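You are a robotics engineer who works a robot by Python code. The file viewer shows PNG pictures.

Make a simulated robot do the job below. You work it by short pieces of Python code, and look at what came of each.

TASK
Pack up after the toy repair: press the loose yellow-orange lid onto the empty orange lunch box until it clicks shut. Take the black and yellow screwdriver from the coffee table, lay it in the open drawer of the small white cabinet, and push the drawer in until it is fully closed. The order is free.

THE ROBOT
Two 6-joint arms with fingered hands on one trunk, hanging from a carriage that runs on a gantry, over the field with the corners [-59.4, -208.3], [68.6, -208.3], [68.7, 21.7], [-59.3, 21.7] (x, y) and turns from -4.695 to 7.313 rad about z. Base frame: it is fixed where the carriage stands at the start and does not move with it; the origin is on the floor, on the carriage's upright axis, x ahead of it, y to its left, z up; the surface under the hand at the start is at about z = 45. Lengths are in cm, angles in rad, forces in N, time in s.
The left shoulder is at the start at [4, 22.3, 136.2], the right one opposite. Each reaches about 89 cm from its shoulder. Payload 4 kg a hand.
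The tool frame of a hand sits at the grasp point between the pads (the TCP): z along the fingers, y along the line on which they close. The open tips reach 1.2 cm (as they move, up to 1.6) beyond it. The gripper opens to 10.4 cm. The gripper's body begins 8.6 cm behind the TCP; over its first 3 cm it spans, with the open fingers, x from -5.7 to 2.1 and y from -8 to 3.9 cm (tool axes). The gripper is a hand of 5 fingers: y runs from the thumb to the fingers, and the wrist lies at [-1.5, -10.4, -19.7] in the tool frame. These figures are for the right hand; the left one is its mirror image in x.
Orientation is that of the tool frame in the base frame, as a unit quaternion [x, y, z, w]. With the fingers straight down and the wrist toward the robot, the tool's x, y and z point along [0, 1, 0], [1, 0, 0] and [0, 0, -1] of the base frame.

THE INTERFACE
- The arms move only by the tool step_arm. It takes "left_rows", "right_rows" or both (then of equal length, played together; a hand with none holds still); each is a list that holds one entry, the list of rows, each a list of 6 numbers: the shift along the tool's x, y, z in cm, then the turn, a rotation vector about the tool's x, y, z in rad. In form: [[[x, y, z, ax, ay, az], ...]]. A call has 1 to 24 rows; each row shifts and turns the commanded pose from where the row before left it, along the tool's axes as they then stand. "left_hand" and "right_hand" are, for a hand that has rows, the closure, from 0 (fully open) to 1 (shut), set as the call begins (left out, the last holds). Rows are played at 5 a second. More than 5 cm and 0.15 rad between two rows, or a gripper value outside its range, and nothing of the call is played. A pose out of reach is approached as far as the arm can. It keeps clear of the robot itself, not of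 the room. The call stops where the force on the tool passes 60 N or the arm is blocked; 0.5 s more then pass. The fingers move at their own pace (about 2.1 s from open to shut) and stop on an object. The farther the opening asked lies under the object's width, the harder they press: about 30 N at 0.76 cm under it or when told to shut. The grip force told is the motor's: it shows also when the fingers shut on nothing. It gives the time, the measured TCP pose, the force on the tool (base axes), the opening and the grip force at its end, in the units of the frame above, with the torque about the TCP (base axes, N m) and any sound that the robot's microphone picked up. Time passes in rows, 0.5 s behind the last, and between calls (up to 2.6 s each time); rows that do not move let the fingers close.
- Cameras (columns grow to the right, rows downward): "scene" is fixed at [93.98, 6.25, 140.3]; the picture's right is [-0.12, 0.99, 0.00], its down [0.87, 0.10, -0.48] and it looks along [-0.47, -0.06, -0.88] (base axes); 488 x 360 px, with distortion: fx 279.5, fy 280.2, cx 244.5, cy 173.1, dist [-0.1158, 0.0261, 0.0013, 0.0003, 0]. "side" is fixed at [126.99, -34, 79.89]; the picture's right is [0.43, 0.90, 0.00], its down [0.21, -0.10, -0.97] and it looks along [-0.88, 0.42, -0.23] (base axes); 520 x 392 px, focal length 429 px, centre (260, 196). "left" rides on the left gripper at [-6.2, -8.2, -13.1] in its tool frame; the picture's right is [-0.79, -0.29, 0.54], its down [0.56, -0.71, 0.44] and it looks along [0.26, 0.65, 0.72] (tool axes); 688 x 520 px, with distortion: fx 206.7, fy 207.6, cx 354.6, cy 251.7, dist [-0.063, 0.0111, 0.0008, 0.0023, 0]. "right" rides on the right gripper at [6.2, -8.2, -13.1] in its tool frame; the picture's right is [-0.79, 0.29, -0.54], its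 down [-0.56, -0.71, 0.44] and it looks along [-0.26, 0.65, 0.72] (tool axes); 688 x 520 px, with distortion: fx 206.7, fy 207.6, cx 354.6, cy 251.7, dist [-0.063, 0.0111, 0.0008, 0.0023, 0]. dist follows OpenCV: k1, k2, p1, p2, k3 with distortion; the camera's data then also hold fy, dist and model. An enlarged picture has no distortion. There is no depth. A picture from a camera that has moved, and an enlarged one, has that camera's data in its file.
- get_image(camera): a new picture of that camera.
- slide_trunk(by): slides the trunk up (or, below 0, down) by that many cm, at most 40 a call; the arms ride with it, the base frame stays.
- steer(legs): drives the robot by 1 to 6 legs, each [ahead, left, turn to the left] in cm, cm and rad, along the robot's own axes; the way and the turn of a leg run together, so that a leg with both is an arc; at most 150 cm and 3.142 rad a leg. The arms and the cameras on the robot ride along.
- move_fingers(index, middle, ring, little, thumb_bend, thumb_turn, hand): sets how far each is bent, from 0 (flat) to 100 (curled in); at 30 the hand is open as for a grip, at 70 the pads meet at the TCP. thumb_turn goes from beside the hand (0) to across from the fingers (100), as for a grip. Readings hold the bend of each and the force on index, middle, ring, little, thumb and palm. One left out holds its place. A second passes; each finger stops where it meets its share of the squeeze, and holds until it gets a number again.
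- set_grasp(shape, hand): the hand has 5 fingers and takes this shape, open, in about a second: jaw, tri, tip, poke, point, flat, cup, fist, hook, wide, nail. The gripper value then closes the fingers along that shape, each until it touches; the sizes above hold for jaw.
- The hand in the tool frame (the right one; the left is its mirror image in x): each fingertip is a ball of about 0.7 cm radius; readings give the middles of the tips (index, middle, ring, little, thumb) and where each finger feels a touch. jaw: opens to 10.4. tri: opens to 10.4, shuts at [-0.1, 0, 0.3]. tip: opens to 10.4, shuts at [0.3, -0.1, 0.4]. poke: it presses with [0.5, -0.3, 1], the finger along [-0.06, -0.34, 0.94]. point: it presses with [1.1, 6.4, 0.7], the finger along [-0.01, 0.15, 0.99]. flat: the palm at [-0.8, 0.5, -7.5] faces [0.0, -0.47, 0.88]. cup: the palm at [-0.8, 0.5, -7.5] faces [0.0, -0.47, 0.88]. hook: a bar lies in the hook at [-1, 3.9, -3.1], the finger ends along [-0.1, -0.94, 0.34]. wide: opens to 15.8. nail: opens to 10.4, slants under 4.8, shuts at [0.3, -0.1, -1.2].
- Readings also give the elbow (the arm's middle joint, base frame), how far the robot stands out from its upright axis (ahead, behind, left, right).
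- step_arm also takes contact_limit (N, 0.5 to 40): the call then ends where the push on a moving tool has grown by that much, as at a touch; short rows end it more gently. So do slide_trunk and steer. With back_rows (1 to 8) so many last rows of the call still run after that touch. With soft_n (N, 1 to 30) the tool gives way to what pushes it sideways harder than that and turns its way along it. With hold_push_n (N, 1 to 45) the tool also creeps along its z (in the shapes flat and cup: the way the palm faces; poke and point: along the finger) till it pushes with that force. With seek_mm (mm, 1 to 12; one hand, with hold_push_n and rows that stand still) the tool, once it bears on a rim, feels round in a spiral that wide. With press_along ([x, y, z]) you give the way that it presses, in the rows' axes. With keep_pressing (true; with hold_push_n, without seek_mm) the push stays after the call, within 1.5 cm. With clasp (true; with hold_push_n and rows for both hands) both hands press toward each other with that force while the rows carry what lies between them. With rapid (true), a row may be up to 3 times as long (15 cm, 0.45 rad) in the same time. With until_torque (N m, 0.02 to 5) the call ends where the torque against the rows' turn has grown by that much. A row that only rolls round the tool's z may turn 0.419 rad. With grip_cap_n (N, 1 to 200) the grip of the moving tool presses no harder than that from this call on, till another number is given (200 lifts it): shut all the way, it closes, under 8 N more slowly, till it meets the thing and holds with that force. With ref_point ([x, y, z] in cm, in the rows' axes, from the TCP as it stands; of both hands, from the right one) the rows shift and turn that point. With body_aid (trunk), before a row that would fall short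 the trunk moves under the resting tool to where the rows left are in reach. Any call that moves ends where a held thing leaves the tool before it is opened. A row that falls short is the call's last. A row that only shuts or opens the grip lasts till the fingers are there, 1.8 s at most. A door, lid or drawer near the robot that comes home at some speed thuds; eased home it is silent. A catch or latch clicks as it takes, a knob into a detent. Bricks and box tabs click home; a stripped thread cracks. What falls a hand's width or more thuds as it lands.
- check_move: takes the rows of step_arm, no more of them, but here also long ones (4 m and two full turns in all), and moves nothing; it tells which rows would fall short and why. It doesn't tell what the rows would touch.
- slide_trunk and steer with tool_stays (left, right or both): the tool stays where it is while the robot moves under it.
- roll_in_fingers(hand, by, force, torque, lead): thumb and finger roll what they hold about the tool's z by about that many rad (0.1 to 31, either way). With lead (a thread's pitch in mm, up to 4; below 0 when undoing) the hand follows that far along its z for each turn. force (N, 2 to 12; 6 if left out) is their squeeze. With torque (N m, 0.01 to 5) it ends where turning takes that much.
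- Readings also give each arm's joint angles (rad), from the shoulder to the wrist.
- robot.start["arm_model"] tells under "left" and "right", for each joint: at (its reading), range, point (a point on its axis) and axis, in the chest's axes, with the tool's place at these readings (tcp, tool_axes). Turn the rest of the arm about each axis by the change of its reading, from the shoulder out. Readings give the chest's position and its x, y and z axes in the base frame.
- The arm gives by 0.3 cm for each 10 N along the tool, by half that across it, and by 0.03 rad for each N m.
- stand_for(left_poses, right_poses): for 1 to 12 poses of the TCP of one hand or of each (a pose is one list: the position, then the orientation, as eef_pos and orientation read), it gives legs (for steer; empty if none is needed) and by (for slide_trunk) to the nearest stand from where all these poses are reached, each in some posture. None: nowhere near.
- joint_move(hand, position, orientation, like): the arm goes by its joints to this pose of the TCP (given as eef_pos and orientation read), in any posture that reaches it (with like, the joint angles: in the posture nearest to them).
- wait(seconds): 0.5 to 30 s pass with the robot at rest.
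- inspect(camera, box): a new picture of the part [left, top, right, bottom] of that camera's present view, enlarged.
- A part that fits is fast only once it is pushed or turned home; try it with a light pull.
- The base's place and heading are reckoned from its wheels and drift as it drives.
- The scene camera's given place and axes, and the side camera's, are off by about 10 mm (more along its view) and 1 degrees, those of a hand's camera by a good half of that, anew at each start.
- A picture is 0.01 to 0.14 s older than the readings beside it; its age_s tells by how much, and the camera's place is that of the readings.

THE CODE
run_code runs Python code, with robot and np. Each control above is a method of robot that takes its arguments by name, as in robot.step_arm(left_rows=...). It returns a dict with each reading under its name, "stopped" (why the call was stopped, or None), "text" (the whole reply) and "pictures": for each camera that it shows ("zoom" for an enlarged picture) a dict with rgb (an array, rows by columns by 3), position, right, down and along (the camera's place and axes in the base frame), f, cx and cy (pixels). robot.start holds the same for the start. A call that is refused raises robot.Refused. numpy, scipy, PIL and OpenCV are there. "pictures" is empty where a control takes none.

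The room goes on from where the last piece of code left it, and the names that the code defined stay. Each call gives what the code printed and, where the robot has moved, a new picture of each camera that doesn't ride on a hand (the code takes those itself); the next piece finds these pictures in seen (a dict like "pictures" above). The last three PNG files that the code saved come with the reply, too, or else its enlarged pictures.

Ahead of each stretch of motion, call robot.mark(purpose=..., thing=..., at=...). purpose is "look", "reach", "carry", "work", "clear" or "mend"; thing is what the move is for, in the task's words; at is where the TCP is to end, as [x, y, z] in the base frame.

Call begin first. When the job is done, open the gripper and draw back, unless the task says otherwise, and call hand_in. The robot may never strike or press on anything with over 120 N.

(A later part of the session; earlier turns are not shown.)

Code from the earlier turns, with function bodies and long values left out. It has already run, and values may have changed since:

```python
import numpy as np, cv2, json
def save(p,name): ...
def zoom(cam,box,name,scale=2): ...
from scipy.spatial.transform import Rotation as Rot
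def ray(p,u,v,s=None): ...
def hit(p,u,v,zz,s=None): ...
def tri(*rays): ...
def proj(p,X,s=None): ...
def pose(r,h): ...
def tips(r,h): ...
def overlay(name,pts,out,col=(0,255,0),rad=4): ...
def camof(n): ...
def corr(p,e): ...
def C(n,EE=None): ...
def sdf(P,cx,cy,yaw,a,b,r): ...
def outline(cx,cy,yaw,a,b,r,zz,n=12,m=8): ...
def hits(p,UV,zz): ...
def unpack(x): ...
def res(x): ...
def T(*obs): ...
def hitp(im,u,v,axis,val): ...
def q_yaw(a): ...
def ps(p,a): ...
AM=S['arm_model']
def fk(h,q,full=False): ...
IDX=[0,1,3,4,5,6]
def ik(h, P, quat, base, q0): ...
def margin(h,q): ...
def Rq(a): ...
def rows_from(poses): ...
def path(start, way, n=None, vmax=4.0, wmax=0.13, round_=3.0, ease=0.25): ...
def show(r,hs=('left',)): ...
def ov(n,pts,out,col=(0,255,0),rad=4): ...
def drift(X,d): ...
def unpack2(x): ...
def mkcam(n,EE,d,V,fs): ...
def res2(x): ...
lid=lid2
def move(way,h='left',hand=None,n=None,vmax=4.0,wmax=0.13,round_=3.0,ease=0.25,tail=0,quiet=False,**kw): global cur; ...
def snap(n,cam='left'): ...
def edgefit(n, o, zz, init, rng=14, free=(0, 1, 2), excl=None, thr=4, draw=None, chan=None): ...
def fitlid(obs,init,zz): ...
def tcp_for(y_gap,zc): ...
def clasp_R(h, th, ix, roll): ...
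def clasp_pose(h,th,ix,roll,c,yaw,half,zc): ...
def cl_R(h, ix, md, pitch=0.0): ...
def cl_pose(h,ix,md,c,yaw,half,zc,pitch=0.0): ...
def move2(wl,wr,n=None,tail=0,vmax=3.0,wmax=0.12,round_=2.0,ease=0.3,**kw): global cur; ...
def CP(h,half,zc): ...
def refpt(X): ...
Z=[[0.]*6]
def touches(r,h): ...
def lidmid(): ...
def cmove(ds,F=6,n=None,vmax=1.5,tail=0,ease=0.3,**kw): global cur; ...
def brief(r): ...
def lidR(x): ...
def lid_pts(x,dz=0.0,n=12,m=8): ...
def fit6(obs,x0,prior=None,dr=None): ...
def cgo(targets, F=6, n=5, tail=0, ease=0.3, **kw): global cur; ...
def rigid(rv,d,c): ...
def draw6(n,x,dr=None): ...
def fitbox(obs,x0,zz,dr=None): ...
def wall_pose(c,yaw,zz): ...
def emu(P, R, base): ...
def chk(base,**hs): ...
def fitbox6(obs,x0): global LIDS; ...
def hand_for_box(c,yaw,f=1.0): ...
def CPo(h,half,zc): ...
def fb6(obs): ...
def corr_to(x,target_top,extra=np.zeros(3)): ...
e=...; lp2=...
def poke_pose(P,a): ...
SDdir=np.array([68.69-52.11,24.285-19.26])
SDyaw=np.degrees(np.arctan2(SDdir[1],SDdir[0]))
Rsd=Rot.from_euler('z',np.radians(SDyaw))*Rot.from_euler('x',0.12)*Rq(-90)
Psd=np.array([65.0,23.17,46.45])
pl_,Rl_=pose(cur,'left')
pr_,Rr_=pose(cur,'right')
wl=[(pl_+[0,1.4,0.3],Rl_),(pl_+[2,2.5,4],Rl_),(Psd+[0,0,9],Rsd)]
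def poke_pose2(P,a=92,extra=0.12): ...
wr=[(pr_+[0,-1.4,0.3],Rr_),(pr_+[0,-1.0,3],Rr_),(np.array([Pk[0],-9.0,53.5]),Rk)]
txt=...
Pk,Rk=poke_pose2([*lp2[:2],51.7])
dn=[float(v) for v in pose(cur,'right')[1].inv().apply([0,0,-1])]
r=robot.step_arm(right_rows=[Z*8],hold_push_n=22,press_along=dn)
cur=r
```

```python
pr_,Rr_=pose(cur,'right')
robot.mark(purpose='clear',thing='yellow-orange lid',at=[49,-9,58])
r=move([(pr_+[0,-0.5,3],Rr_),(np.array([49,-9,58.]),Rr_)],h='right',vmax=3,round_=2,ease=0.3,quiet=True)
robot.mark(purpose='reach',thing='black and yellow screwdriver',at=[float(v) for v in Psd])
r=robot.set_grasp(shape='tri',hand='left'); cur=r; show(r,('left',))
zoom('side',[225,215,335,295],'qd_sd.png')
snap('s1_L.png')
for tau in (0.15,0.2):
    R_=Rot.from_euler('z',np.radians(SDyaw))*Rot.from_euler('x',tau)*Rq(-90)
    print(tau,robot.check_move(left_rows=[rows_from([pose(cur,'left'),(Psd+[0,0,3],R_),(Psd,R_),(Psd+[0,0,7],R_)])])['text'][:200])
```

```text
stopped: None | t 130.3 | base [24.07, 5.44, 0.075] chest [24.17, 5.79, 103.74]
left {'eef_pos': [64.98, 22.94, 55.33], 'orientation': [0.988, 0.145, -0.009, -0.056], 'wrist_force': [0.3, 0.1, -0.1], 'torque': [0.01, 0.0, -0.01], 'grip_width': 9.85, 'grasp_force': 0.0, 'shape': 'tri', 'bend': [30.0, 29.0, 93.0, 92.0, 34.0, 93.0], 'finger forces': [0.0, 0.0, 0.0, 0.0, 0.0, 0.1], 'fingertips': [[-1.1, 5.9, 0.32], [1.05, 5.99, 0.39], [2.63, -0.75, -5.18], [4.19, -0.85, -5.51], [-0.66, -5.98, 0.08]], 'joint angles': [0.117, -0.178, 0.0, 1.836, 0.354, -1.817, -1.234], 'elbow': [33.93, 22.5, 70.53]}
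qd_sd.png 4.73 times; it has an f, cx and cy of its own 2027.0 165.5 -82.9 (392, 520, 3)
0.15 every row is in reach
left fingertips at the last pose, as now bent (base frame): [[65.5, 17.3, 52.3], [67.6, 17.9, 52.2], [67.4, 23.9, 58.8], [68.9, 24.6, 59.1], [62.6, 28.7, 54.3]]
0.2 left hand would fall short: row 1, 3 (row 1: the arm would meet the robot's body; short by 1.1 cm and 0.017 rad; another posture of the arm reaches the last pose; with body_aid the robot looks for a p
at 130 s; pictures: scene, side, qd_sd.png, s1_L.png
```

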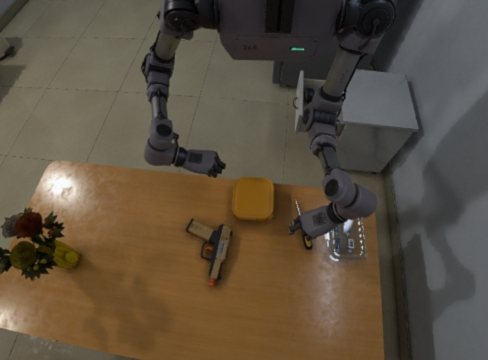

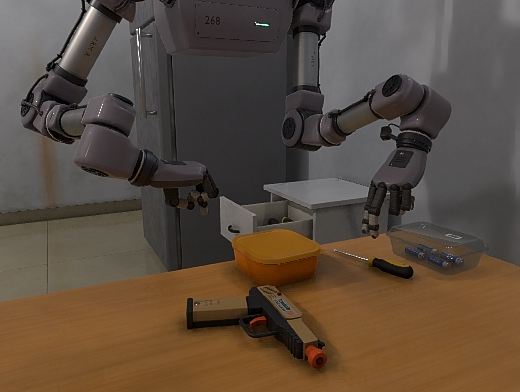

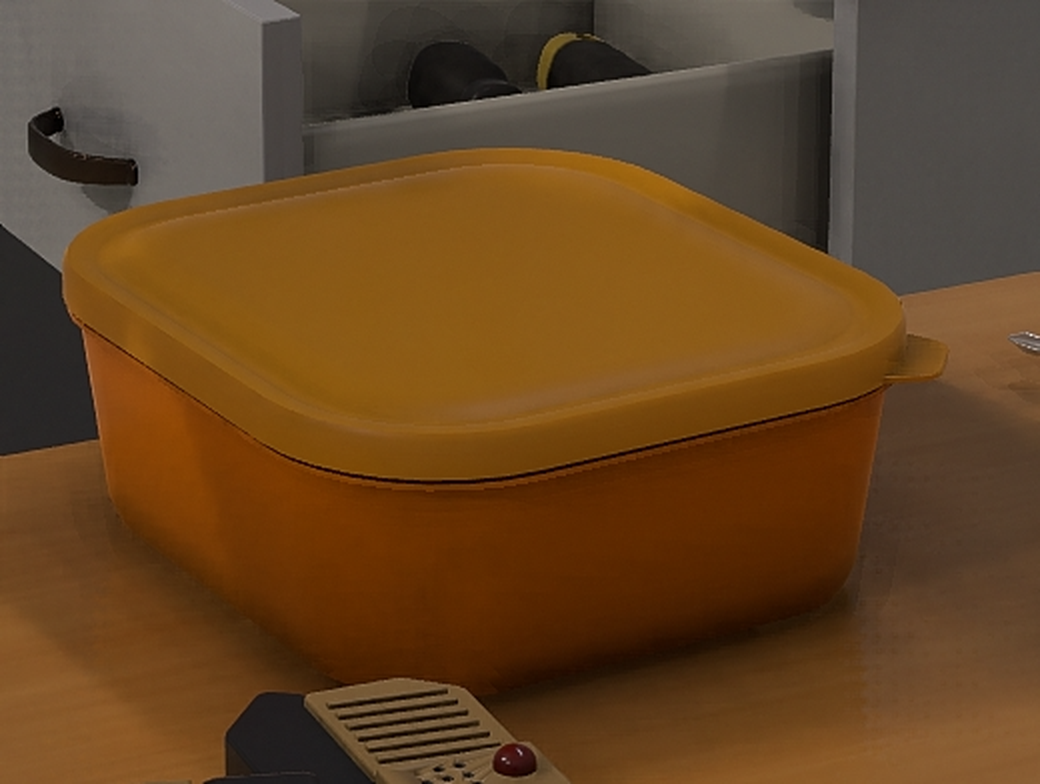

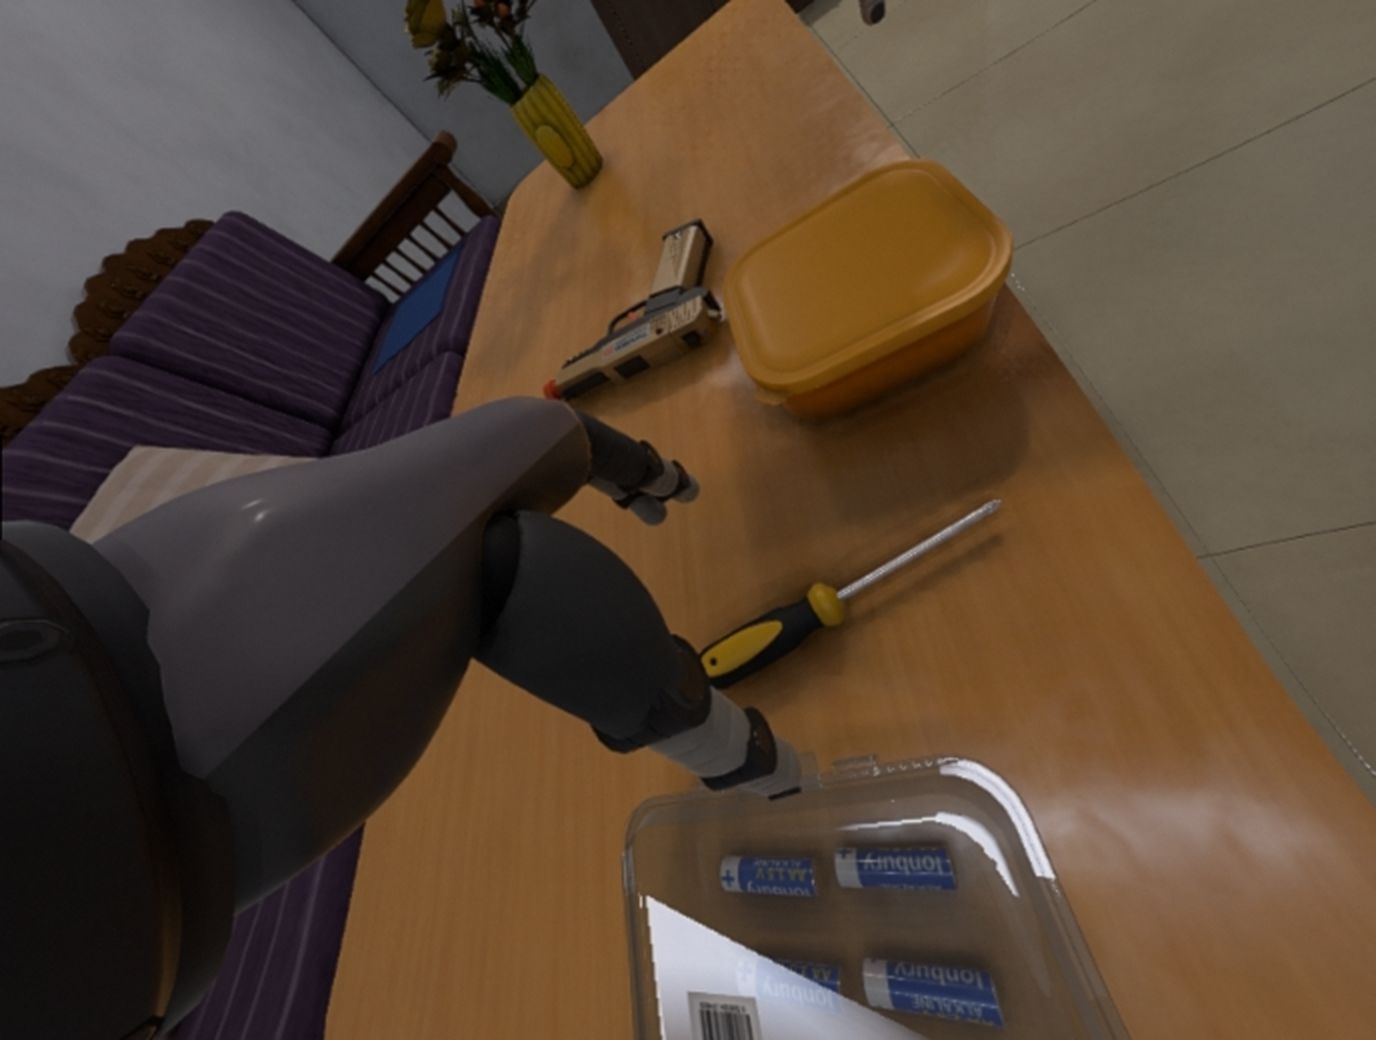

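```python
tipw=hitp('s1_L',998,502,2,46.12); holew=hitp('s1_L',712,661,2,47.6); print(tipw,holew)
print('clear box tab',hitp('s1_L',835,765,2,49.8),hitp('s1_L',810,753,2,49.8),hitp('sd_sc',648,407,2,49.8),hitp('sd_sc',656,533,2,49.8))
u=(holew-tipw)[:2]; u/=np.linalg.norm(u); SDyaw=np.degrees(np.arctan2(u[1],u[0]))
Rsd=Rot.from_euler('z',np.radians(SDyaw))*Rot.from_euler('x',0.15)*Rq(-90)
c=np.r_[holew[:2]-3.7*u,46.38]; Psd=c-Rsd.apply([0,0,0.35]); print(SDyaw,Psd)
robot.mark(purpose='reach',thing='black and yellow screwdriver',at=[float(v) for v in Psd])
r=move([(Psd+[0,0,5.5],Rsd),(Psd+[0,0,2.0],Rsd)],hand=0.55,n=7,vmax=1.5,round_=1.5,ease=0.3)
print(tips(cur,'left'))
zoom('side',[330,195,470,300],'s2_sd.png')
zoom('left',[280,200,520,440],'s2_L.png')
```

```text
[52.307 19.113 46.12 ] [68.931 24.089 47.6  ]
clear box tab [62.495 29.425 49.8  ] [63.47 28.9  49.8 ] [63.281 29.032 49.8  ] [67.109 29.212 49.8  ]
16.664195984977518 [65.402 22.978 46.726]
7 rows
stopped: None | t 132.2 | base [24.07, 5.44, 0.075] chest [24.17, 5.78, 103.74]
left {'eef_pos': [65.11, 23.0, 48.86], 'orientation': [0.987, 0.145, -0.011, -0.073], 'wrist_force': [0.4, -0.8, 0.3], 'torque': [0.01, 0.01, -0.01], 'grip_width': 4.71, 'grasp_force': 0.1, 'shape': 'tri', 'bend': [52.0, 52.0, 95.0, 96.0, 51.0, 100.0], 'finger forces': [0.1, 0.0, 0.0, 0.0, 0.1, 0.0], 'fingertips': [[-0.87, 2.99, 0.36], [0.95, 3.01, 0.4], [2.54, -0.7, -5.54], [4.15, -1.01, -6.03], [0.02, -3.31, 0.34]], 'joint angles': [0.112, -0.168, 0.0, 1.634, 0.318, -1.627, -1.309], 'elbow': [33.67, 22.76, 70.25]}
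left joints allow a turn about the tool's z of [0.873, -0.175]
[[65.112 19.968 48.064]
 [66.859 20.478 48.021]
 [67.581 23.614 54.441]
 [69.056 24.301 54.971]
 [64.173 26.189 49.011]]
s2_sd.png 3.71 times; it has an f, cx and cy of its own 1592.6 -260.0 4.7 (392, 520, 3)
s2_L.png 2.03 times; it has an f, cx and cy of its own 418.7 245.2 108.6 (516, 688, 3)
at 132 s; pictures: scene, side, s2_sd.png, s2_L.png
```

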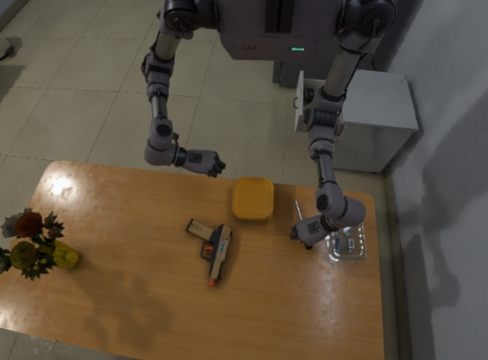

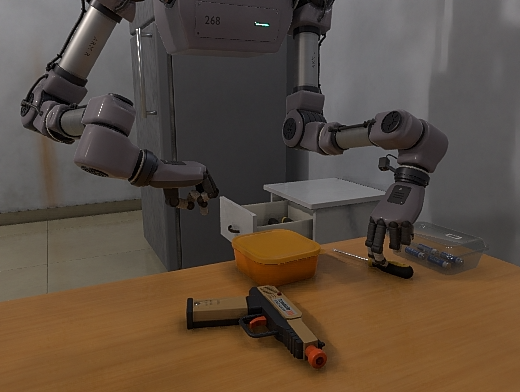

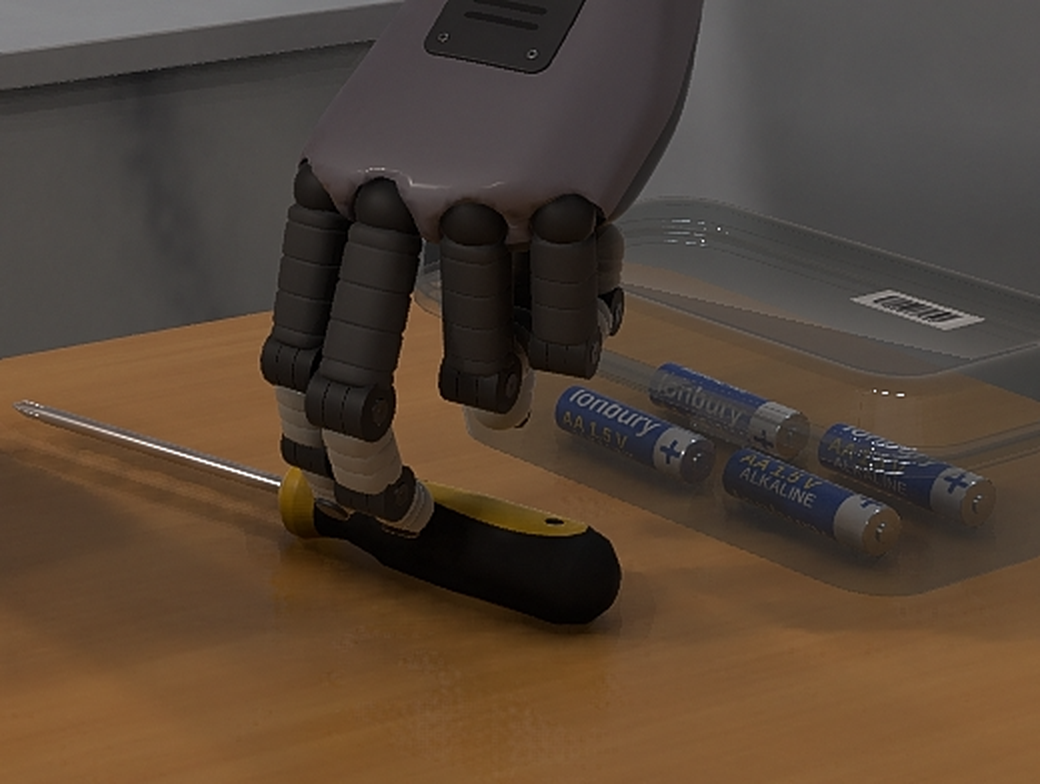

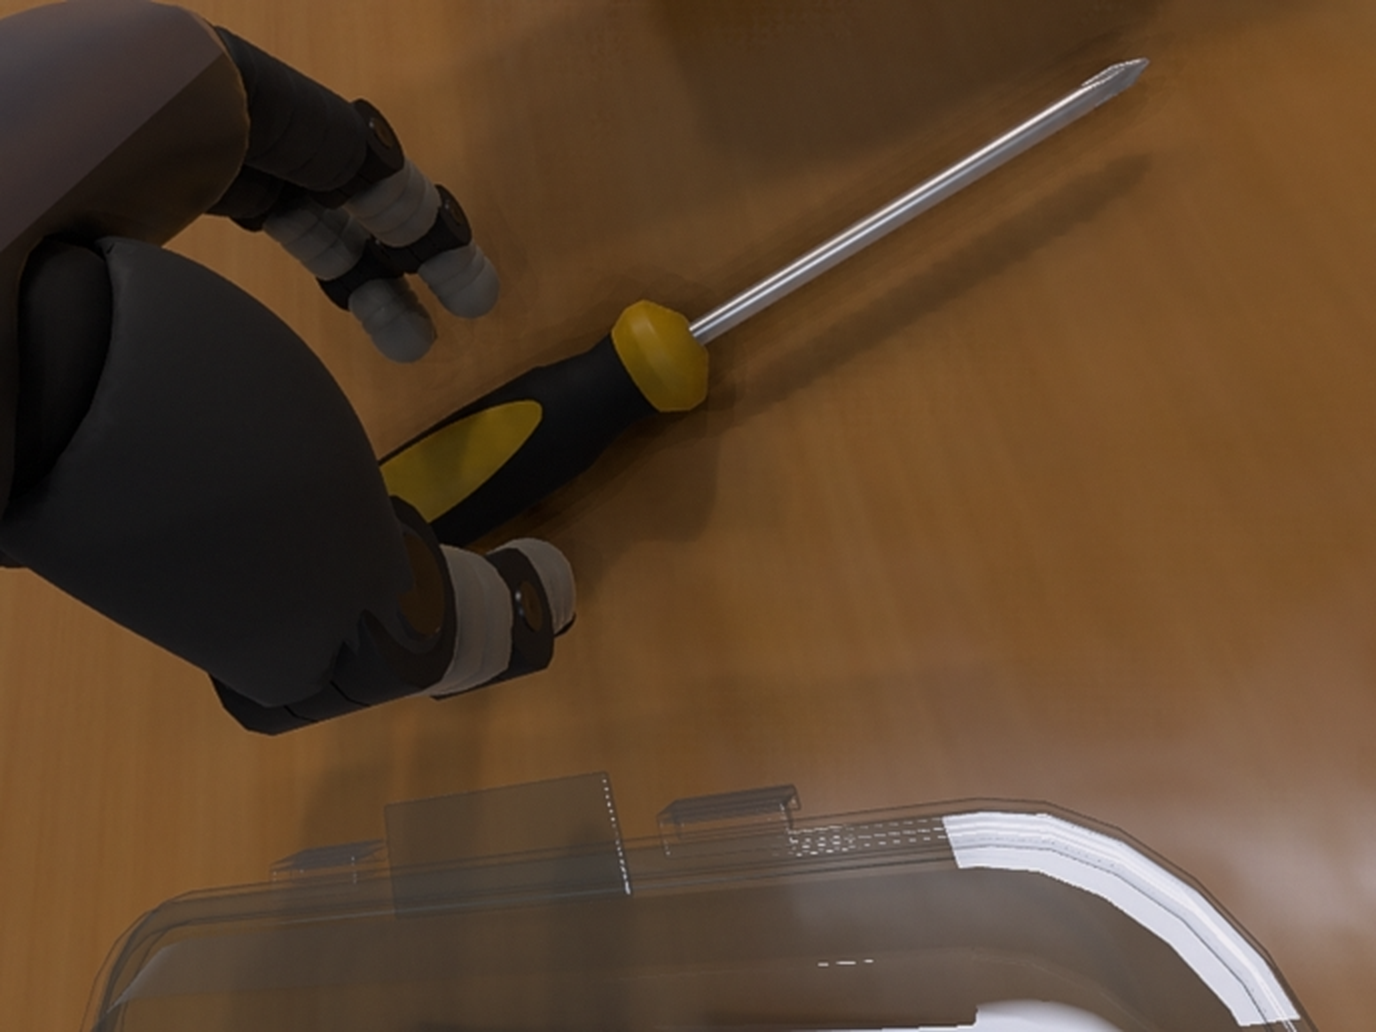

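```python
print(pose(cur,'left'), Psd)
print([k for k in cur.keys()])
```

```text
(array([65.11, 23.  , 48.86]), Rotation.from_matrix(array([[ 0.958,  0.284, -0.043],
                            [ 0.288, -0.947,  0.141],
                            [-0.001, -0.147, -0.989]]))) [65.402 22.978 46.726]
['stopped', 'text', 'clock', 'left_eef_pos', 'left_orientation', 'left_wrist_force', 'left_torque', 'left_grip_width', 'left_grasp_force', 'left_shape', 'left_bend', 'left_finger forces', 'left_fingertips', 'left_joint angles', 'left_elbow', 'right_eef_pos', 'right_orientation', 'right_wrist_force', 'right_torque', 'right_grip_width', 'right_grasp_force', 'right_shape', 'right_bend', 'right_finger forces', 'right_fingertips', 'right_joint angles', 'right_elbow', "left joints allow a turn about the tool's z of", 'trunk travel left (down, up)', 'robot x, y, heading', 'stands out', 'chest position', 'chest axes', 'pictures']
at 132 s; pictures: none, as the robot has not moved
```

```python
robot.mark(purpose='reach',thing='black and yellow screwdriver',at=[float(x) for x in Psd])
r=move([(Psd,Rsd)],h='left',n=4,contact_limit=8)
print(r['text'])
```

```text
4 rows
stopped: None | t 133.6 | base [24.07, 5.44, 0.075] chest [24.17, 5.78, 103.74]
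left {'eef_pos': [65.48, 22.95, 46.66], 'orientation': [0.987, 0.145, -0.011, -0.073], 'wrist_force': [0.0, -0.7, -0.3], 'torque': [0.0, 0.01, -0.01], 'grip_width': 4.74, 'grasp_force': 0.0, 'shape': 'tri', 'bend': [52.0, 52.0, 95.0, 96.0, 52.0, 100.0], 'finger forces': [0.0, 0.0, 0.0, 0.0, 0.1, 0.0], 'fingertips': [[-0.82, 3.02, 0.43], [0.95, 3.01, 0.4], [2.54, -0.7, -5.54], [4.15, -1.01, -6.03], [0.02, -3.31, 0.34]], 'joint angles': [0.12, -0.159, 0.0, 1.553, 0.326, -1.56, -1.33], 'elbow': [33.99, 23.16, 70.31]}
left joints allow a turn about the tool's z of [1.571, -0.175]
clock: 133.6
left_eef_pos: [65.48, 22.95, 46.66]
left_orientation: [0.987, 0.145, -0.011, -0.073]
left_wrist_force: [0.0, -0.7, -0.3]
left_torque: [0.0, 0.01, -0.01]
left_grip_width: 4.74
left_grasp_force: 0.0
left_shape: tri
left_bend: [52.0, 52.0, 95.0, 96.0, 52.0, 100.0]
left_finger forces: [0.0, 0.0, 0.0, 0.0, 0.1, 0.0]
left_fingertips: [[-0.82, 3.02, 0.43], [0.95, 3.01, 0.4], [2.54, -0.7, -5.54], [4.15, -1.01, -6.03], [0.02, -3.31, 0.34]]
left_joint angles: [0.12, -0.159, 0.0, 1.553, 0.326, -1.56, -1.33]
left_elbow: [33.99, 23.16, 70.31]
right_eef_pos: [48.74, -8.69, 57.42]
right_orientation: [-0.015, 0.972, 0.231, -0.032]
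right_wrist_force: [0.6, -0.6, 0.4]
right_torque: [0.01, 0.01, 0.01]
right_grip_width: 0.0
right_grasp_force: 0.0
right_shape: poke
right_bend: [71.0, 93.0, 95.0, 96.0, 100.0, 100.0]
right_finger forces: [0.0, 0.0, 0.0, 0.1, 0.1, 0.0]
right_fingertips: [[0.5, 0.04, 0.26], [-1.0, -0.4, -4.7], [-2.56, -0.73, -5.53], [-4.13, -0.98, -6.18], [0.6, -0.38, -4.16]]
right_joint angles: [-0.452, 0.511, 0.0, 2.18, 1.538, -1.354, -1.297]
right_elbow: [20.56, -34.22, 75.59]
left joints allow a turn about the tool's z of: [1.571, -0.175]
trunk travel left (down, up): [-21.1, 58.9]
robot x, y, heading: [24.07, 5.44, 0.075]
stands out: [49.3, 12.9, 28.6, 46.4]
chest position: [24.17, 5.78, 103.74]
chest axes: [[0.9971, 0.0755, -0.0001], [-0.0755, 0.9971, -0.0001], [0.0, 0.0001, 1.0]]
at 134 s; pictures: scene, side
```

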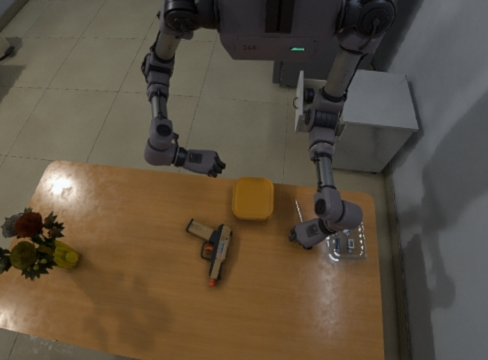

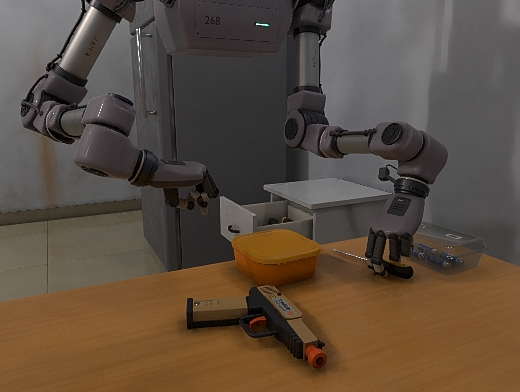

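```python
r=robot.step_arm(left_rows=[Z*5],left_hand=1.0,grip_cap_n=18); cur=r
show(r,('left',))
print(r['text'][:400])
zoom('side',[330,215,450,305],'g1_sd.png')
snap('g1_L.png','left')
```

```text
stopped: None | t 135.9 | base [24.07, 5.44, 0.075] chest [24.17, 5.78, 103.74]
left {'eef_pos': [65.49, 22.96, 46.7], 'orientation': [0.987, 0.144, -0.011, -0.074], 'wrist_force': [-0.9, -0.6, 0.9], 'mean force': [-0.19, -0.04, 0.26], 'torque': [0.04, 0.0, 0.03], 'grip_width': 1.94, 'grasp_force': 17.6, 'shape': 'tri', 'bend': [64.0, 63.0, 100.0, 100.0, 62.0, 100.0], 'finger forces': [6.9, 8.7, 0.0, 0.1, 15.7, 0.1], 'fingertips': [[-0.74, 1.5, 0.27], [0.99, 1.61, 0.38], [2.63, -0.67, -6.3], [4.21, -0.92, -6.75], [-0.06, -1.8, 0.29]], 'touch': [[-0.63, 1.18, 0.23], [1.01, 1.18, 0.28], None, None, [0.13, -1.3, 0.46]], 'joint angles': [0.119, -0.159, 0.0, 1.555, 0.325, -1.56, -1.33], 'elbow': [33.79, 23.31, 70.26]}
left joints allow a turn about the tool's z of [1.571, -0.175]
clock: 135.9
left_eef_pos: [65.49, 22.96, 46.7]
left_orientation: [0.987, 0.144, -0.011, -0.074]
left_wrist_force: [-0.9, -0.6, 0.9]
left_mean force: [-0.19, -0.04, 0.26]
left_torque: [0.04, 0.0, 0.03]
left_grip_width: 1.94
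left_grasp_force: 17.6
left_shape: tri
left_bend: [64.0, 63.0, 100.0, 100.0, 62.0, 100.0]
left_finger forces: [6.9, 8.7, 0.0, 0.1, 15.7, 0.1]
left_fingertips: [[-0.74, 1.5, 0.2
g1_sd.png 4.33 times; it has an f, cx and cy of its own 1858.1 -303.3 -81.3 (392, 520, 3)
at 136 s; pictures: scene, side, g1_sd.png, g1_L.png
```

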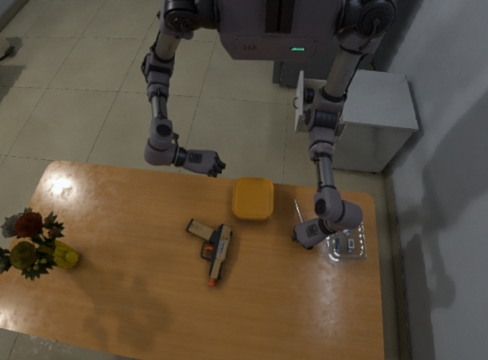

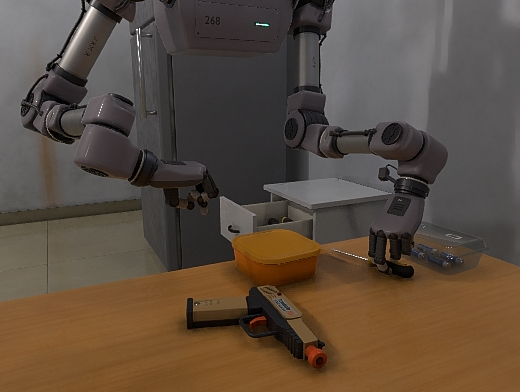

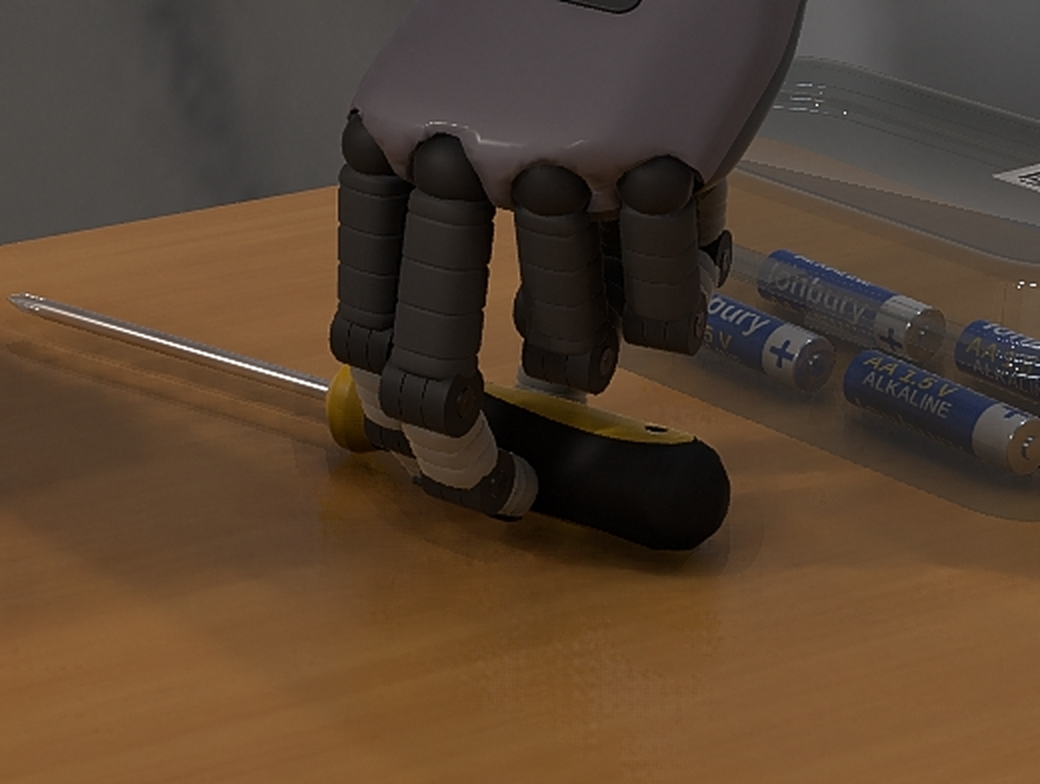

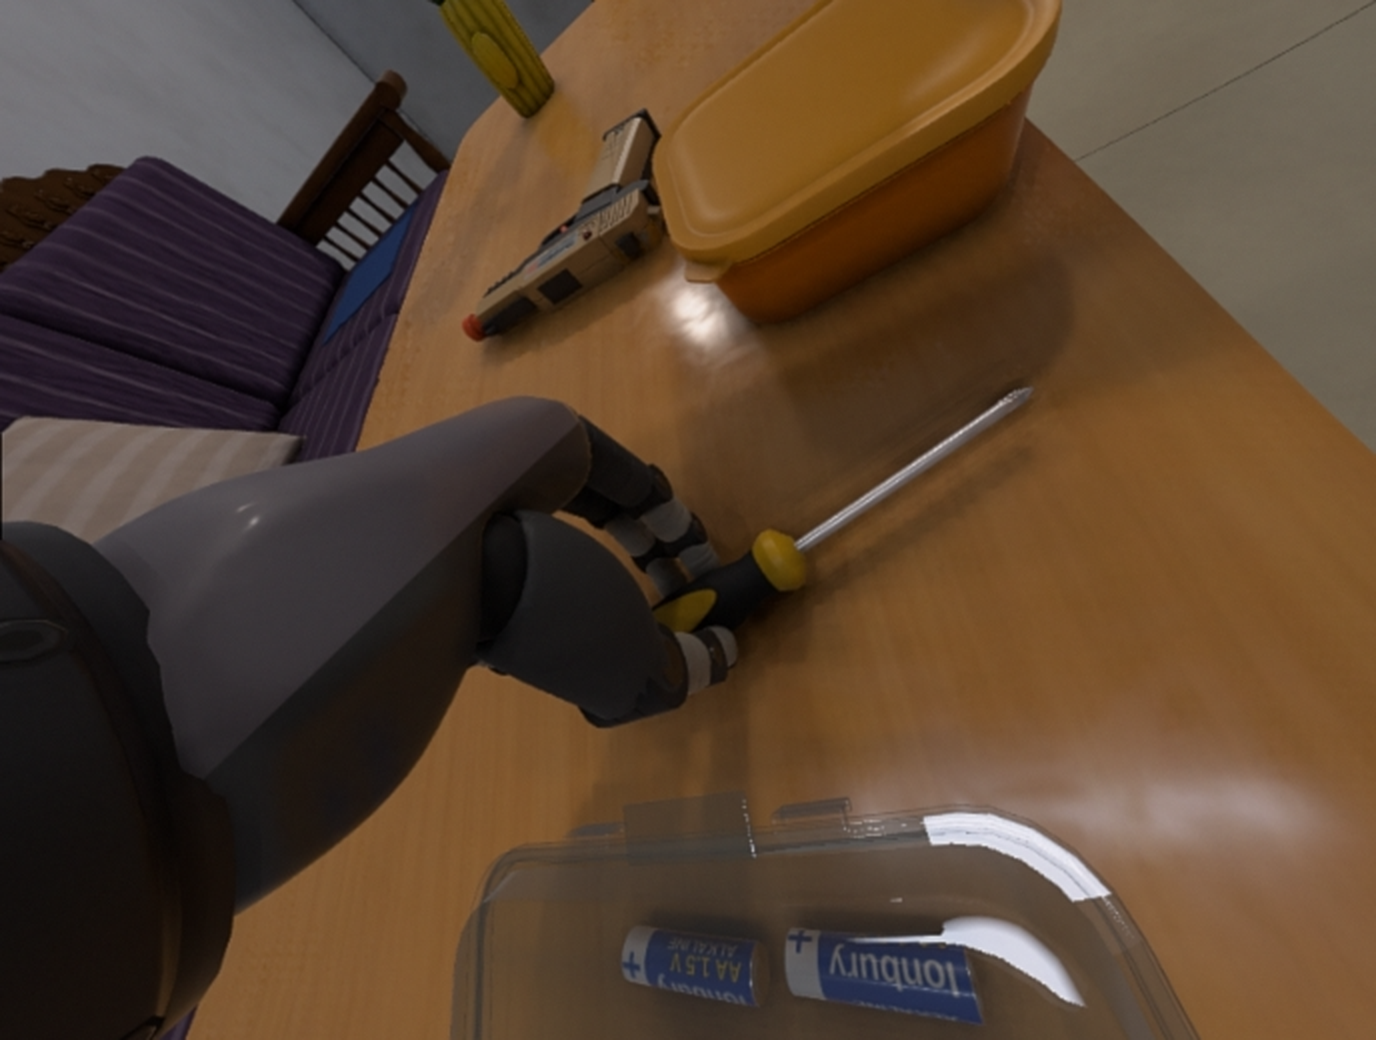

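```python
import json
print(json.dumps(robot.start['arm_model']['left'])[:2500])
```

```text
{"at": [-0.29042, 0.35081, 0.0, 1.58144, 0.34488, -0.64438, 0.0075], "range": [[-1.15192, 2.96706], [-0.40143, 2.56563], [0.0, 0.0], [0.03491, 2.51327], [-2.86234, 2.86234], [-2.00713, 2.00713], [-3.00197, 3.00197]], "point": [[4.0, 15.24, 0.0], [4.0, 22.3, 0.0], [1.22, 25.85, -9.29], [-2.35, 34.13, -31.83], [6.36, 35.13, -37.3], [26.58, 41.31, -43.08], [29.89, 41.32, -47.47]], "axis": [[0.0, -1.0, 0.0], [0.9581, 0.0, -0.2863], [0.0, 0.0, 0.0], [-0.0984, -0.9391, -0.3293], [-0.9609, 0.0036, 0.2768], [-0.0052, -1.0, -0.0048], [-0.6019, -0.0007, 0.7985]], "slides": [false, false, false, false, false, false, false], "tcp": [37.02, 39.83, -62.8], "tool_axes": [[-0.0008, 1.0, 0.0003], [1.0, 0.0008, 0.0002], [0.0002, 0.0003, -1.0]]}
at 136 s; pictures: none, as the robot has not moved
```

```python
rg=np.array(AM['left']['range'])
def pushL(P,yaw,pitch,roll):
    f=np.array([0.06,-0.34,0.94]); f/=np.linalg.norm(f)
    # reference: finger along world d, back of hand (tool y) up for roll 0
    d=np.array([np.cos(yaw)*np.cos(pitch),np.sin(yaw)*np.cos(pitch),-np.sin(pitch)])
    up=np.array([0,0,1.])-d*d[2]; up/=np.linalg.norm(up)
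    yt=np.array([0,1.,0])-f*f[1]; yt/=np.linalg.norm(yt)
    A=np.c_[f,yt,np.cross(f,yt)]; B=np.c_[d,up,np.cross(d,up)]
    R=Rot.from_rotvec(d*roll)*Rot.from_matrix(B@A.T)
    return np.array(P)-R.apply([-0.5,-0.3,1.0]),R
q0=np.array(cur['left_joint angles'])
Rpl=Rot.from_euler('x',0.2)*Rq(-94)
def marg(q):
    m=np.minimum(q-rg[:,0],rg[:,1]-q)[IDX]; return m
for base in [(-15,8,0.075,103.7),(-15,-5,0.075,103.7),(-15,-15,0.075,103.7),(-10,-10,0.5,103.7),(0,-10,0.9,103.7),(5,-10,1.2,103.7),(12,-5,1.57,103.7),(-15,-15,0.075,95),(0,-10,0.9,95)]:
    print('base',base)
    for P in [(0,29.8,52),(0,29.8,31.2)]:
        q,e,pts=ik('left',P,Rpl.as_quat(),base,q0); print('  place',np.round(q,2),round(e,2),'elb',np.round(pts[3],0),'wr',np.round(pts[5],0))
    for y in (17,40):
        P,R=pushL((-5.6,y,39.5),np.pi/2,0.6,0)
        q,e,pts=ik('left',P,R.as_quat(),base,[0.1,0.1,0,1.3,0,-0.5,1.0]); print('  push ',np.round(q,2),round(e,2),'elb',np.round(pts[3],0),'wr',np.round(pts[5],0))
```

```text
base (-15, 8, 0.075, 103.7)
  place [-0.56 -0.09  0.    2.33  0.38 -1.85 -1.67] 0.0 elb [-28.  26.  73.] wr [ 2. 36. 73.]
  place [-0.39 -0.03  0.    1.53  0.43 -1.26 -1.88] 0.0 elb [-23.  29.  71.] wr [ 2. 36. 53.]
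  push  [-0.32 -0.4   0.    0.4  -2.06 -2.01  2.9 ] 13.7 elb [-19.  17.  73.] wr [-12.   4.  45.]
  push  [-0.19 -0.18  0.    0.28 -1.81 -2.01  3.  ] 4.49 elb [-16.  24.  70.] wr [-9. 18. 40.]
base (-15, -5, 0.075, 103.7)
  place [-0.71  0.79  0.    2.27  1.02 -1.29 -1.33] 0.0 elb [-28.  41.  83.] wr [ 2. 36. 73.]
  place [-0.35  0.29  0.    1.44  0.77 -1.24 -1.94] 0.0 elb [-22.  27.  72.] wr [ 2. 36. 53.]
  push  [-0.27 -0.31  0.    0.4  -1.92 -2.01  2.94] 7.75 elb [-18.   7.  71.] wr [-10.  -3.  43.]
  push  [-0.17  0.01  0.    0.29 -1.74 -1.87  3.  ] 3.45 elb [-16.  18.  69.] wr [-9. 17. 39.]
base (-15, -15, 0.075, 103.7)
  place [-0.95  1.41  0.    2.08  1.49 -0.71 -1.46] 0.0 elb [-18.  41.  98.] wr [ 2. 36. 73.]
  place [-0.25  0.48  0.    1.22  1.   -1.22 -2.1 ] 0.0 elb [-19.  23.  73.] wr [ 2. 36. 53.]
  push  [-0.19 -0.18  0.    0.28 -1.81 -2.01  3.  ] 4.49 elb [-16.   1.  70.] wr [-9. -5. 40.]
  push  [-0.16  0.15  0.    0.3  -1.69 -1.72  3.  ] 4.08 elb [-16.  13.  70.] wr [-9. 17. 40.]
base (-10, -10, 0.5, 103.7)
  place [-0.19  0.29  0.    2.04  0.74 -2.   -1.85] 0.0 elb [-25.  19.  71.] wr [ 2. 36. 73.]
  place [-0.01  0.13  0.    1.16  0.49 -1.45 -2.29] 0.0 elb [-17.  17.  70.] wr [ 2. 36. 53.]
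  push  [-0.21 -0.22  0.    0.23 -2.25 -2.01  3.  ] 5.12 elb [-17.   3.  70.] wr [-10.  -4.  41.]
  push  [-0.04  0.07  0.    0.23 -2.16 -1.73  3.  ] 3.6 elb [-17.  14.  69.] wr [-9. 17. 39.]
base (0, -10, 0.9, 103.7)
  place [-0.09 -0.07  0.    1.84  0.18 -2.01 -2.47] 5.05 elb [-13.   5.  69.] wr [ 1. 34. 70.]
  place [ 0.13 -0.03  0.    1.    0.21 -1.51 -2.58] 0.0 elb [-10.  12.  70.] wr [ 2. 36. 53.]
  push  [-0.18 -0.27  0.    0.26  0.45  1.96 -0.28] 3.31 elb [-10.  -1.  71.] wr [-9. -5. 39.]
  push  [ 0.09 -0.06  0.    0.29  0.56  1.62 -0.24] 2.92 elb [-10.  10.  70.] wr [-9. 17. 38.]
base (5, -10, 1.2, 103.7)
  place [ 0.06 -0.32  0.    1.61 -0.25 -2.01 -2.83] 4.37 elb [-2.  3. 71.] wr [ 3. 33. 71.]
  place [ 0.3  -0.15  0.    0.71  0.   -1.44 -2.76] 0.0 elb [-5. 12. 72.] wr [ 2. 36. 53.]
  push  [-0.16 -0.21  0.    0.22  0.2   1.9  -0.21] 2.8 elb [-9. -3. 70.] wr [-9. -5. 38.]
  push  [ 0.15 -0.08  0.    0.24  0.28  1.54 -0.18] 3.83 elb [-9.  8. 70.] wr [-9. 17. 39.]
base (12, -5, 1.57, 103.7)
  place [ 0.19 -0.4   0.    1.34 -0.35 -2.01 -3.  ] 5.7 elb [ 3.  8. 73.] wr [ 1. 39. 69.]
  place [ 0.34 -0.3   0.    0.55 -0.26 -1.37 -2.93] 0.0 elb [-0. 13. 74.] wr [ 2. 36. 53.]
  push  [-0.16 -0.11  0.    0.16 -0.11  1.9  -0.11] 2.6 elb [-6. -3. 69.] wr [-9. -6. 38.]
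  push  [ 0.18 -0.12  0.    0.17 -0.06  1.52 -0.08] 4.4 elb [-6.  8. 71.] wr [-9. 16. 40.]
base (-15, -15, 0.075, 95)
  place [-0.86  1.6   0.    2.14  1.67 -0.78 -1.38] 5.91 elb [-13.  42.  93.] wr [ 8. 35. 69.]
  place [-0.48  0.67  0.    1.66  1.11 -1.25 -1.82] 0.0 elb [-24.  28.  70.] wr [ 2. 36. 53.]
  push  [-0.41 -0.19  0.    0.76 -1.98 -2.01  2.74] 0.71 elb [-23.   0.  63.] wr [-9. -5. 36.]
  push  [-0.37  0.19  0.    0.73 -1.7  -1.75  2.81] 0.0 elb [-23.  13.  62.] wr [-9. 18. 35.]
base (0, -10, 0.9, 95)
  place [-0.2   0.57  0.    2.33  1.17 -2.01 -1.85] 8.16 elb [-31.  16.  66.] wr [-8. 37. 74.]
  place [ 0.01 -0.04  0.    1.45  0.21 -1.83 -2.51] 0.0 elb [-12.   9.  61.] wr [ 2. 36. 53.]
  push  [-0.54 -0.33  0.    0.97  0.28  1.68 -0.4 ] 0.0 elb [-15. -11.  66.] wr [-9. -5. 35.]
  push  [-0.23  0.12  0.    0.79 -2.5  -1.44  2.92] 0.0 elb [-21.   6.  61.] wr [-9. 18. 35.]
at 136 s; pictures: none, as the robot has not moved
```

```python
import itertools
def ev(base,Rpu,verbose=False):
    W=[((0,29.8,47),Rpl),((0,29.8,31.2),Rpl),((-5.6,14,39),Rpu),((-5.6,40,39),Rpu)]
    q=np.array(cur['left_joint angles']); cost=0; ok=True; mm=9; roll=9
    for P,R in W:
        qn,e,pts=ik('left',P,R.as_quat(),base,q)
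        if verbose: print('   ',P,np.round(qn,2),round(e,2),'elb',np.round(pts[3],0),'wr',np.round(pts[5],0))
        if e>0.1: ok=False
        if not ok and not verbose: return False,0,0,0
        cost+=np.abs(qn-q).sum(); q=qn; mm=min(mm,marg(q).min()); roll=min(roll,q[1])
    return ok,cost,mm,roll
res=[]
for bx,by,hd in itertools.product([-20,-10,0,10],[-18,-12,-6],[0.075,0.35,0.6,0.9]):
    for yaw,tau in [(-94,0.9),(-45,0.9),(0,0.9),(45,0.6),(90,0.4)]:
        base=(bx,by,hd,103.7)
        ok,c,mm,ro=ev(base,Rot.from_euler('x',tau)*Rq(yaw))
        if ok and mm>0.08 and ro>-0.12: res.append((round(c,2),base,yaw,tau,round(mm,2),round(ro,2),round(np.hypot(bx-24,by-5.4))))
res.sort()
for x in res[:40]: print(x)
```

```text
(np.float64(12.09), (0, -18, 0.6, 103.7), -45, 0.9, np.float64(0.21), np.float64(-0.12), 34)
(np.float64(12.17), (10, -18, 0.6, 103.7), -94, 0.9, np.float64(0.25), np.float64(-0.06), 27)
(np.float64(12.37), (10, -12, 0.6, 103.7), 0, 0.9, np.float64(0.15), np.float64(-0.1), 22)
(np.float64(12.73), (0, -18, 0.6, 103.7), 0, 0.9, np.float64(0.21), np.float64(-0.12), 34)
(np.float64(12.8), (10, -18, 0.6, 103.7), 0, 0.9, np.float64(0.18), np.float64(0.02), 27)
(np.float64(13.27), (10, -18, 0.6, 103.7), 45, 0.6, np.float64(0.2), np.float64(-0.01), 27)
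(np.float64(15.98), (0, -12, 0.35, 103.7), -45, 0.9, np.float64(0.13), np.float64(-0.05), 30)
(np.float64(16.52), (0, -18, 0.35, 103.7), -45, 0.9, np.float64(0.17), np.float64(0.06), 34)
(np.float64(16.69), (-10, -18, 0.075, 103.7), -45, 0.9, np.float64(0.23), np.float64(-0.09), 41)
at 136 s; pictures: none, as the robot has not moved
```

```python
for base,yaw,tau in [((10,-18,0.6,103.7),-94,0.9),((10,-12,0.6,103.7),-60,0.9),((5,-15,0.6,103.7),-60,0.9),((8,-12,0.75,103.7),-60,0.9),((12,-10,0.9,103.7),-45,0.9),((10,-15,0.75,103.7),-75,0.9),((0,-16,0.35,103.7),-70,0.9)]:
    print(base,yaw,tau); ev(base,Rot.from_euler('x',tau)*Rq(yaw),True)
print(pose(cur,'left')[0], cur['left_joint angles'])
```

```text
(10, -18, 0.6, 103.7) -94 0.9
    (0, 29.8, 47) [-0.53  0.84  0.    1.88  1.14 -1.48 -2.08] 0.0 elb [-21.  19.  82.] wr [ 2. 36. 68.]
    (0, 29.8, 31.2) [-0.16  0.43  0.    1.14  0.78 -1.39 -2.54] 0.0 elb [-9. 13. 72.] wr [ 2. 36. 53.]
    (-5.6, 14, 39) [-0.9  -0.06  0.    1.77 -0.38 -0.79 -2.01] 0.0 elb [-19. -13.  80.] wr [-3.  5. 59.]
    (-5.6, 40, 39) [-0.54  0.53  0.    1.53  0.25 -0.9  -2.07] 0.0 elb [-20.  10.  77.] wr [-3. 31. 59.]
(10, -12, 0.6, 103.7) -60 0.9
    (0, 29.8, 47) [-0.64  0.75  0.    2.03  1.02 -1.48 -2.  ] 0.0 elb [-23.  21.  82.] wr [ 2. 36. 68.]
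    (0, 29.8, 31.2) [-0.31  0.36  0.    1.34  0.72 -1.38 -2.44] 0.0 elb [-12.  15.  72.] wr [ 2. 36. 53.]
    (-5.6, 14, 39) [-1.06 -0.11  0.    1.7  -0.41 -0.22 -1.51] 0.0 elb [-21. -10.  84.] wr [-10.   5.  59.]
    (-5.6, 40, 39) [-0.77  0.52  0.    1.63  0.27 -0.43 -1.56] 0.0 elb [-24.  12.  80.] wr [-10.  31.  59.]
(5, -15, 0.6, 103.7) -60 0.9
    (0, 29.8, 47) [-0.42  0.63  0.    1.93  0.97 -1.66 -2.03] 0.0 elb [-23.  18.  77.] wr [ 2. 36. 68.]
    (0, 29.8, 31.2) [-0.14  0.33  0.    1.21  0.67 -1.43 -2.46] 0.0 elb [-12.  14.  71.] wr [ 2. 36. 53.]
    (-5.6, 14, 39) [-0.95 -0.13  0.    1.77 -0.27 -0.39 -1.68] 0.0 elb [-23. -13.  81.] wr [-10.   5.  59.]
    (-5.6, 40, 39) [-0.62  0.5   0.    1.61  0.32 -0.56 -1.64] 0.0 elb [-26.  11.  77.] wr [-10.  31.  59.]
(8, -12, 0.75, 103.7) -60 0.9
    (0, 29.8, 47) [-0.33  0.43  0.    1.93  0.76 -1.86 -2.18] 0.0 elb [-19.  13.  73.] wr [ 2. 36. 68.]
    (0, 29.8, 31.2) [-0.11  0.23  0.    1.23  0.51 -1.49 -2.54] 0.0 elb [-10.  12.  70.] wr [ 2. 36. 53.]
    (-5.6, 14, 39) [-0.96 -0.15  0.    1.81 -0.1  -0.4  -1.99] 0.0 elb [-20. -15.  82.] wr [-10.   5.  59.]
    (-5.6, 40, 39) [-0.56  0.43  0.    1.65  0.36 -0.64 -1.87] 0.0 elb [-24.   8.  76.] wr [-10.  31.  59.]
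(12, -10, 0.9, 103.7) -45 0.9
    (0, 29.8, 47) [-0.27  0.3   0.    1.91  0.59 -1.97 -2.37] 0.0 elb [-15.   9.  71.] wr [ 2. 36. 68.]
    (0, 29.8, 31.2) [-0.08  0.16  0.    1.21  0.39 -1.53 -2.65] 0.0 elb [-7. 11. 70.] wr [ 2. 36. 53.]
    (-5.6, 14, 39) [-1.   -0.02  0.    1.84  0.4  -0.28 -2.27] 0.0 elb [-19. -15.  83.] wr [-12.   4.  58.]
    (-5.6, 40, 39) [-0.55  0.44  0.    1.65  0.61 -0.51 -1.99] 0.0 elb [-23.   5.  76.] wr [-12.  30.  58.]
(10, -15, 0.75, 103.7) -75 0.9
    (0, 29.8, 47) [-0.32  0.54  0.    1.88  0.86 -1.8  -2.2 ] 0.0 elb [-19.  13.  75.] wr [ 2. 36. 68.]
    (0, 29.8, 31.2) [-0.07  0.29  0.    1.14  0.57 -1.48 -2.59] 0.0 elb [-8. 12. 71.] wr [ 2. 36. 53.]
    (-5.6, 14, 39) [-0.91 -0.08  0.    1.81 -0.2  -0.6  -2.05] 0.0 elb [-19. -15.  80.] wr [-7.  5. 59.]
    (-5.6, 40, 39) [-0.49  0.47  0.    1.59  0.34 -0.81 -2.05] 0.0 elb [-21.   7.  75.] wr [-7. 31. 59.]
(0, -16, 0.35, 103.7) -70 0.9
    (0, 29.8, 47) [-0.7   0.92  0.    1.97  1.21 -1.23 -1.82] 0.0 elb [-24.  28.  86.] wr [ 2. 36. 68.]
    (0, 29.8, 31.2) [-0.3   0.45  0.    1.28  0.9  -1.29 -2.29] 0.0 elb [-15.  18.  73.] wr [ 2. 36. 53.]
    (-5.6, 14, 39) [-0.94 -0.19  0.    1.75 -0.5  -0.53 -1.43] 0.0 elb [-26.  -8.  81.] wr [-8.  5. 59.]
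    (-5.6, 40, 39) [-0.76  0.54  0.    1.61  0.16 -0.58 -1.37] 0.0 elb [-27.  17.  80.] wr [-8. 31. 59.]
[65.49 22.96 46.7 ] [0.119, -0.159, 0.0, 1.555, 0.325, -1.56, -1.33]
at 136 s; pictures: none, as the robot has not moved
```

```python
p,R=pose(cur,'left')
Pup=p+[0,0.3,8.5]
rows=rows_from(path((p,R),[(Pup,R)],n=5))
print(robot.check_move(left_rows=[rows])['text'][:500])
B=(5,-16.5,0.62,103.7)
Rpu=Rot.from_euler('x',0.9)*Rq(-75)
ev(B,Rpu,True)
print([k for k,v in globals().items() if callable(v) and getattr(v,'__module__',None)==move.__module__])
```

```text
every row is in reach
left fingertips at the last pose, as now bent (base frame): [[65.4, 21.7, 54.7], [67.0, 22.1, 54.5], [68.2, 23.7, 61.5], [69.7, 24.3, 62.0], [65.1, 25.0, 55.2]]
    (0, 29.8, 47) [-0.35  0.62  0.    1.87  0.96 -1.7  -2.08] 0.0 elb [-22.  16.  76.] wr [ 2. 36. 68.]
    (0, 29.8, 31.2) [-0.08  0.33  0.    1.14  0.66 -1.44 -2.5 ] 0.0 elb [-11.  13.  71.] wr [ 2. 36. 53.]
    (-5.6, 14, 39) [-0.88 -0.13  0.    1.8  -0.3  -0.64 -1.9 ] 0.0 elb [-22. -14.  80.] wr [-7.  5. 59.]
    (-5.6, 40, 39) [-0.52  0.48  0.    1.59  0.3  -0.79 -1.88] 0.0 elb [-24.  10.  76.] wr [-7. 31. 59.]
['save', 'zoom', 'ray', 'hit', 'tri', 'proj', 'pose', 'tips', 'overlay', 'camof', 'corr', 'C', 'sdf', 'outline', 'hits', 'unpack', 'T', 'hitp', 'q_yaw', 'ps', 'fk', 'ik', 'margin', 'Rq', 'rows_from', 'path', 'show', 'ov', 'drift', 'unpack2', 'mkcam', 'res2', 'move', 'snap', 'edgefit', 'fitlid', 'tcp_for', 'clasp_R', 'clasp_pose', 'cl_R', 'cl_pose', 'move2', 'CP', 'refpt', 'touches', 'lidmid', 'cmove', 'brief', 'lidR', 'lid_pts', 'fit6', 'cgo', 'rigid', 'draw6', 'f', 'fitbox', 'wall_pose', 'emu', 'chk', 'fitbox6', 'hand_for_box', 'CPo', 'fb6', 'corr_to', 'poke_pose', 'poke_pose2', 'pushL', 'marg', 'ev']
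at 136 s; pictures: scene, side
```

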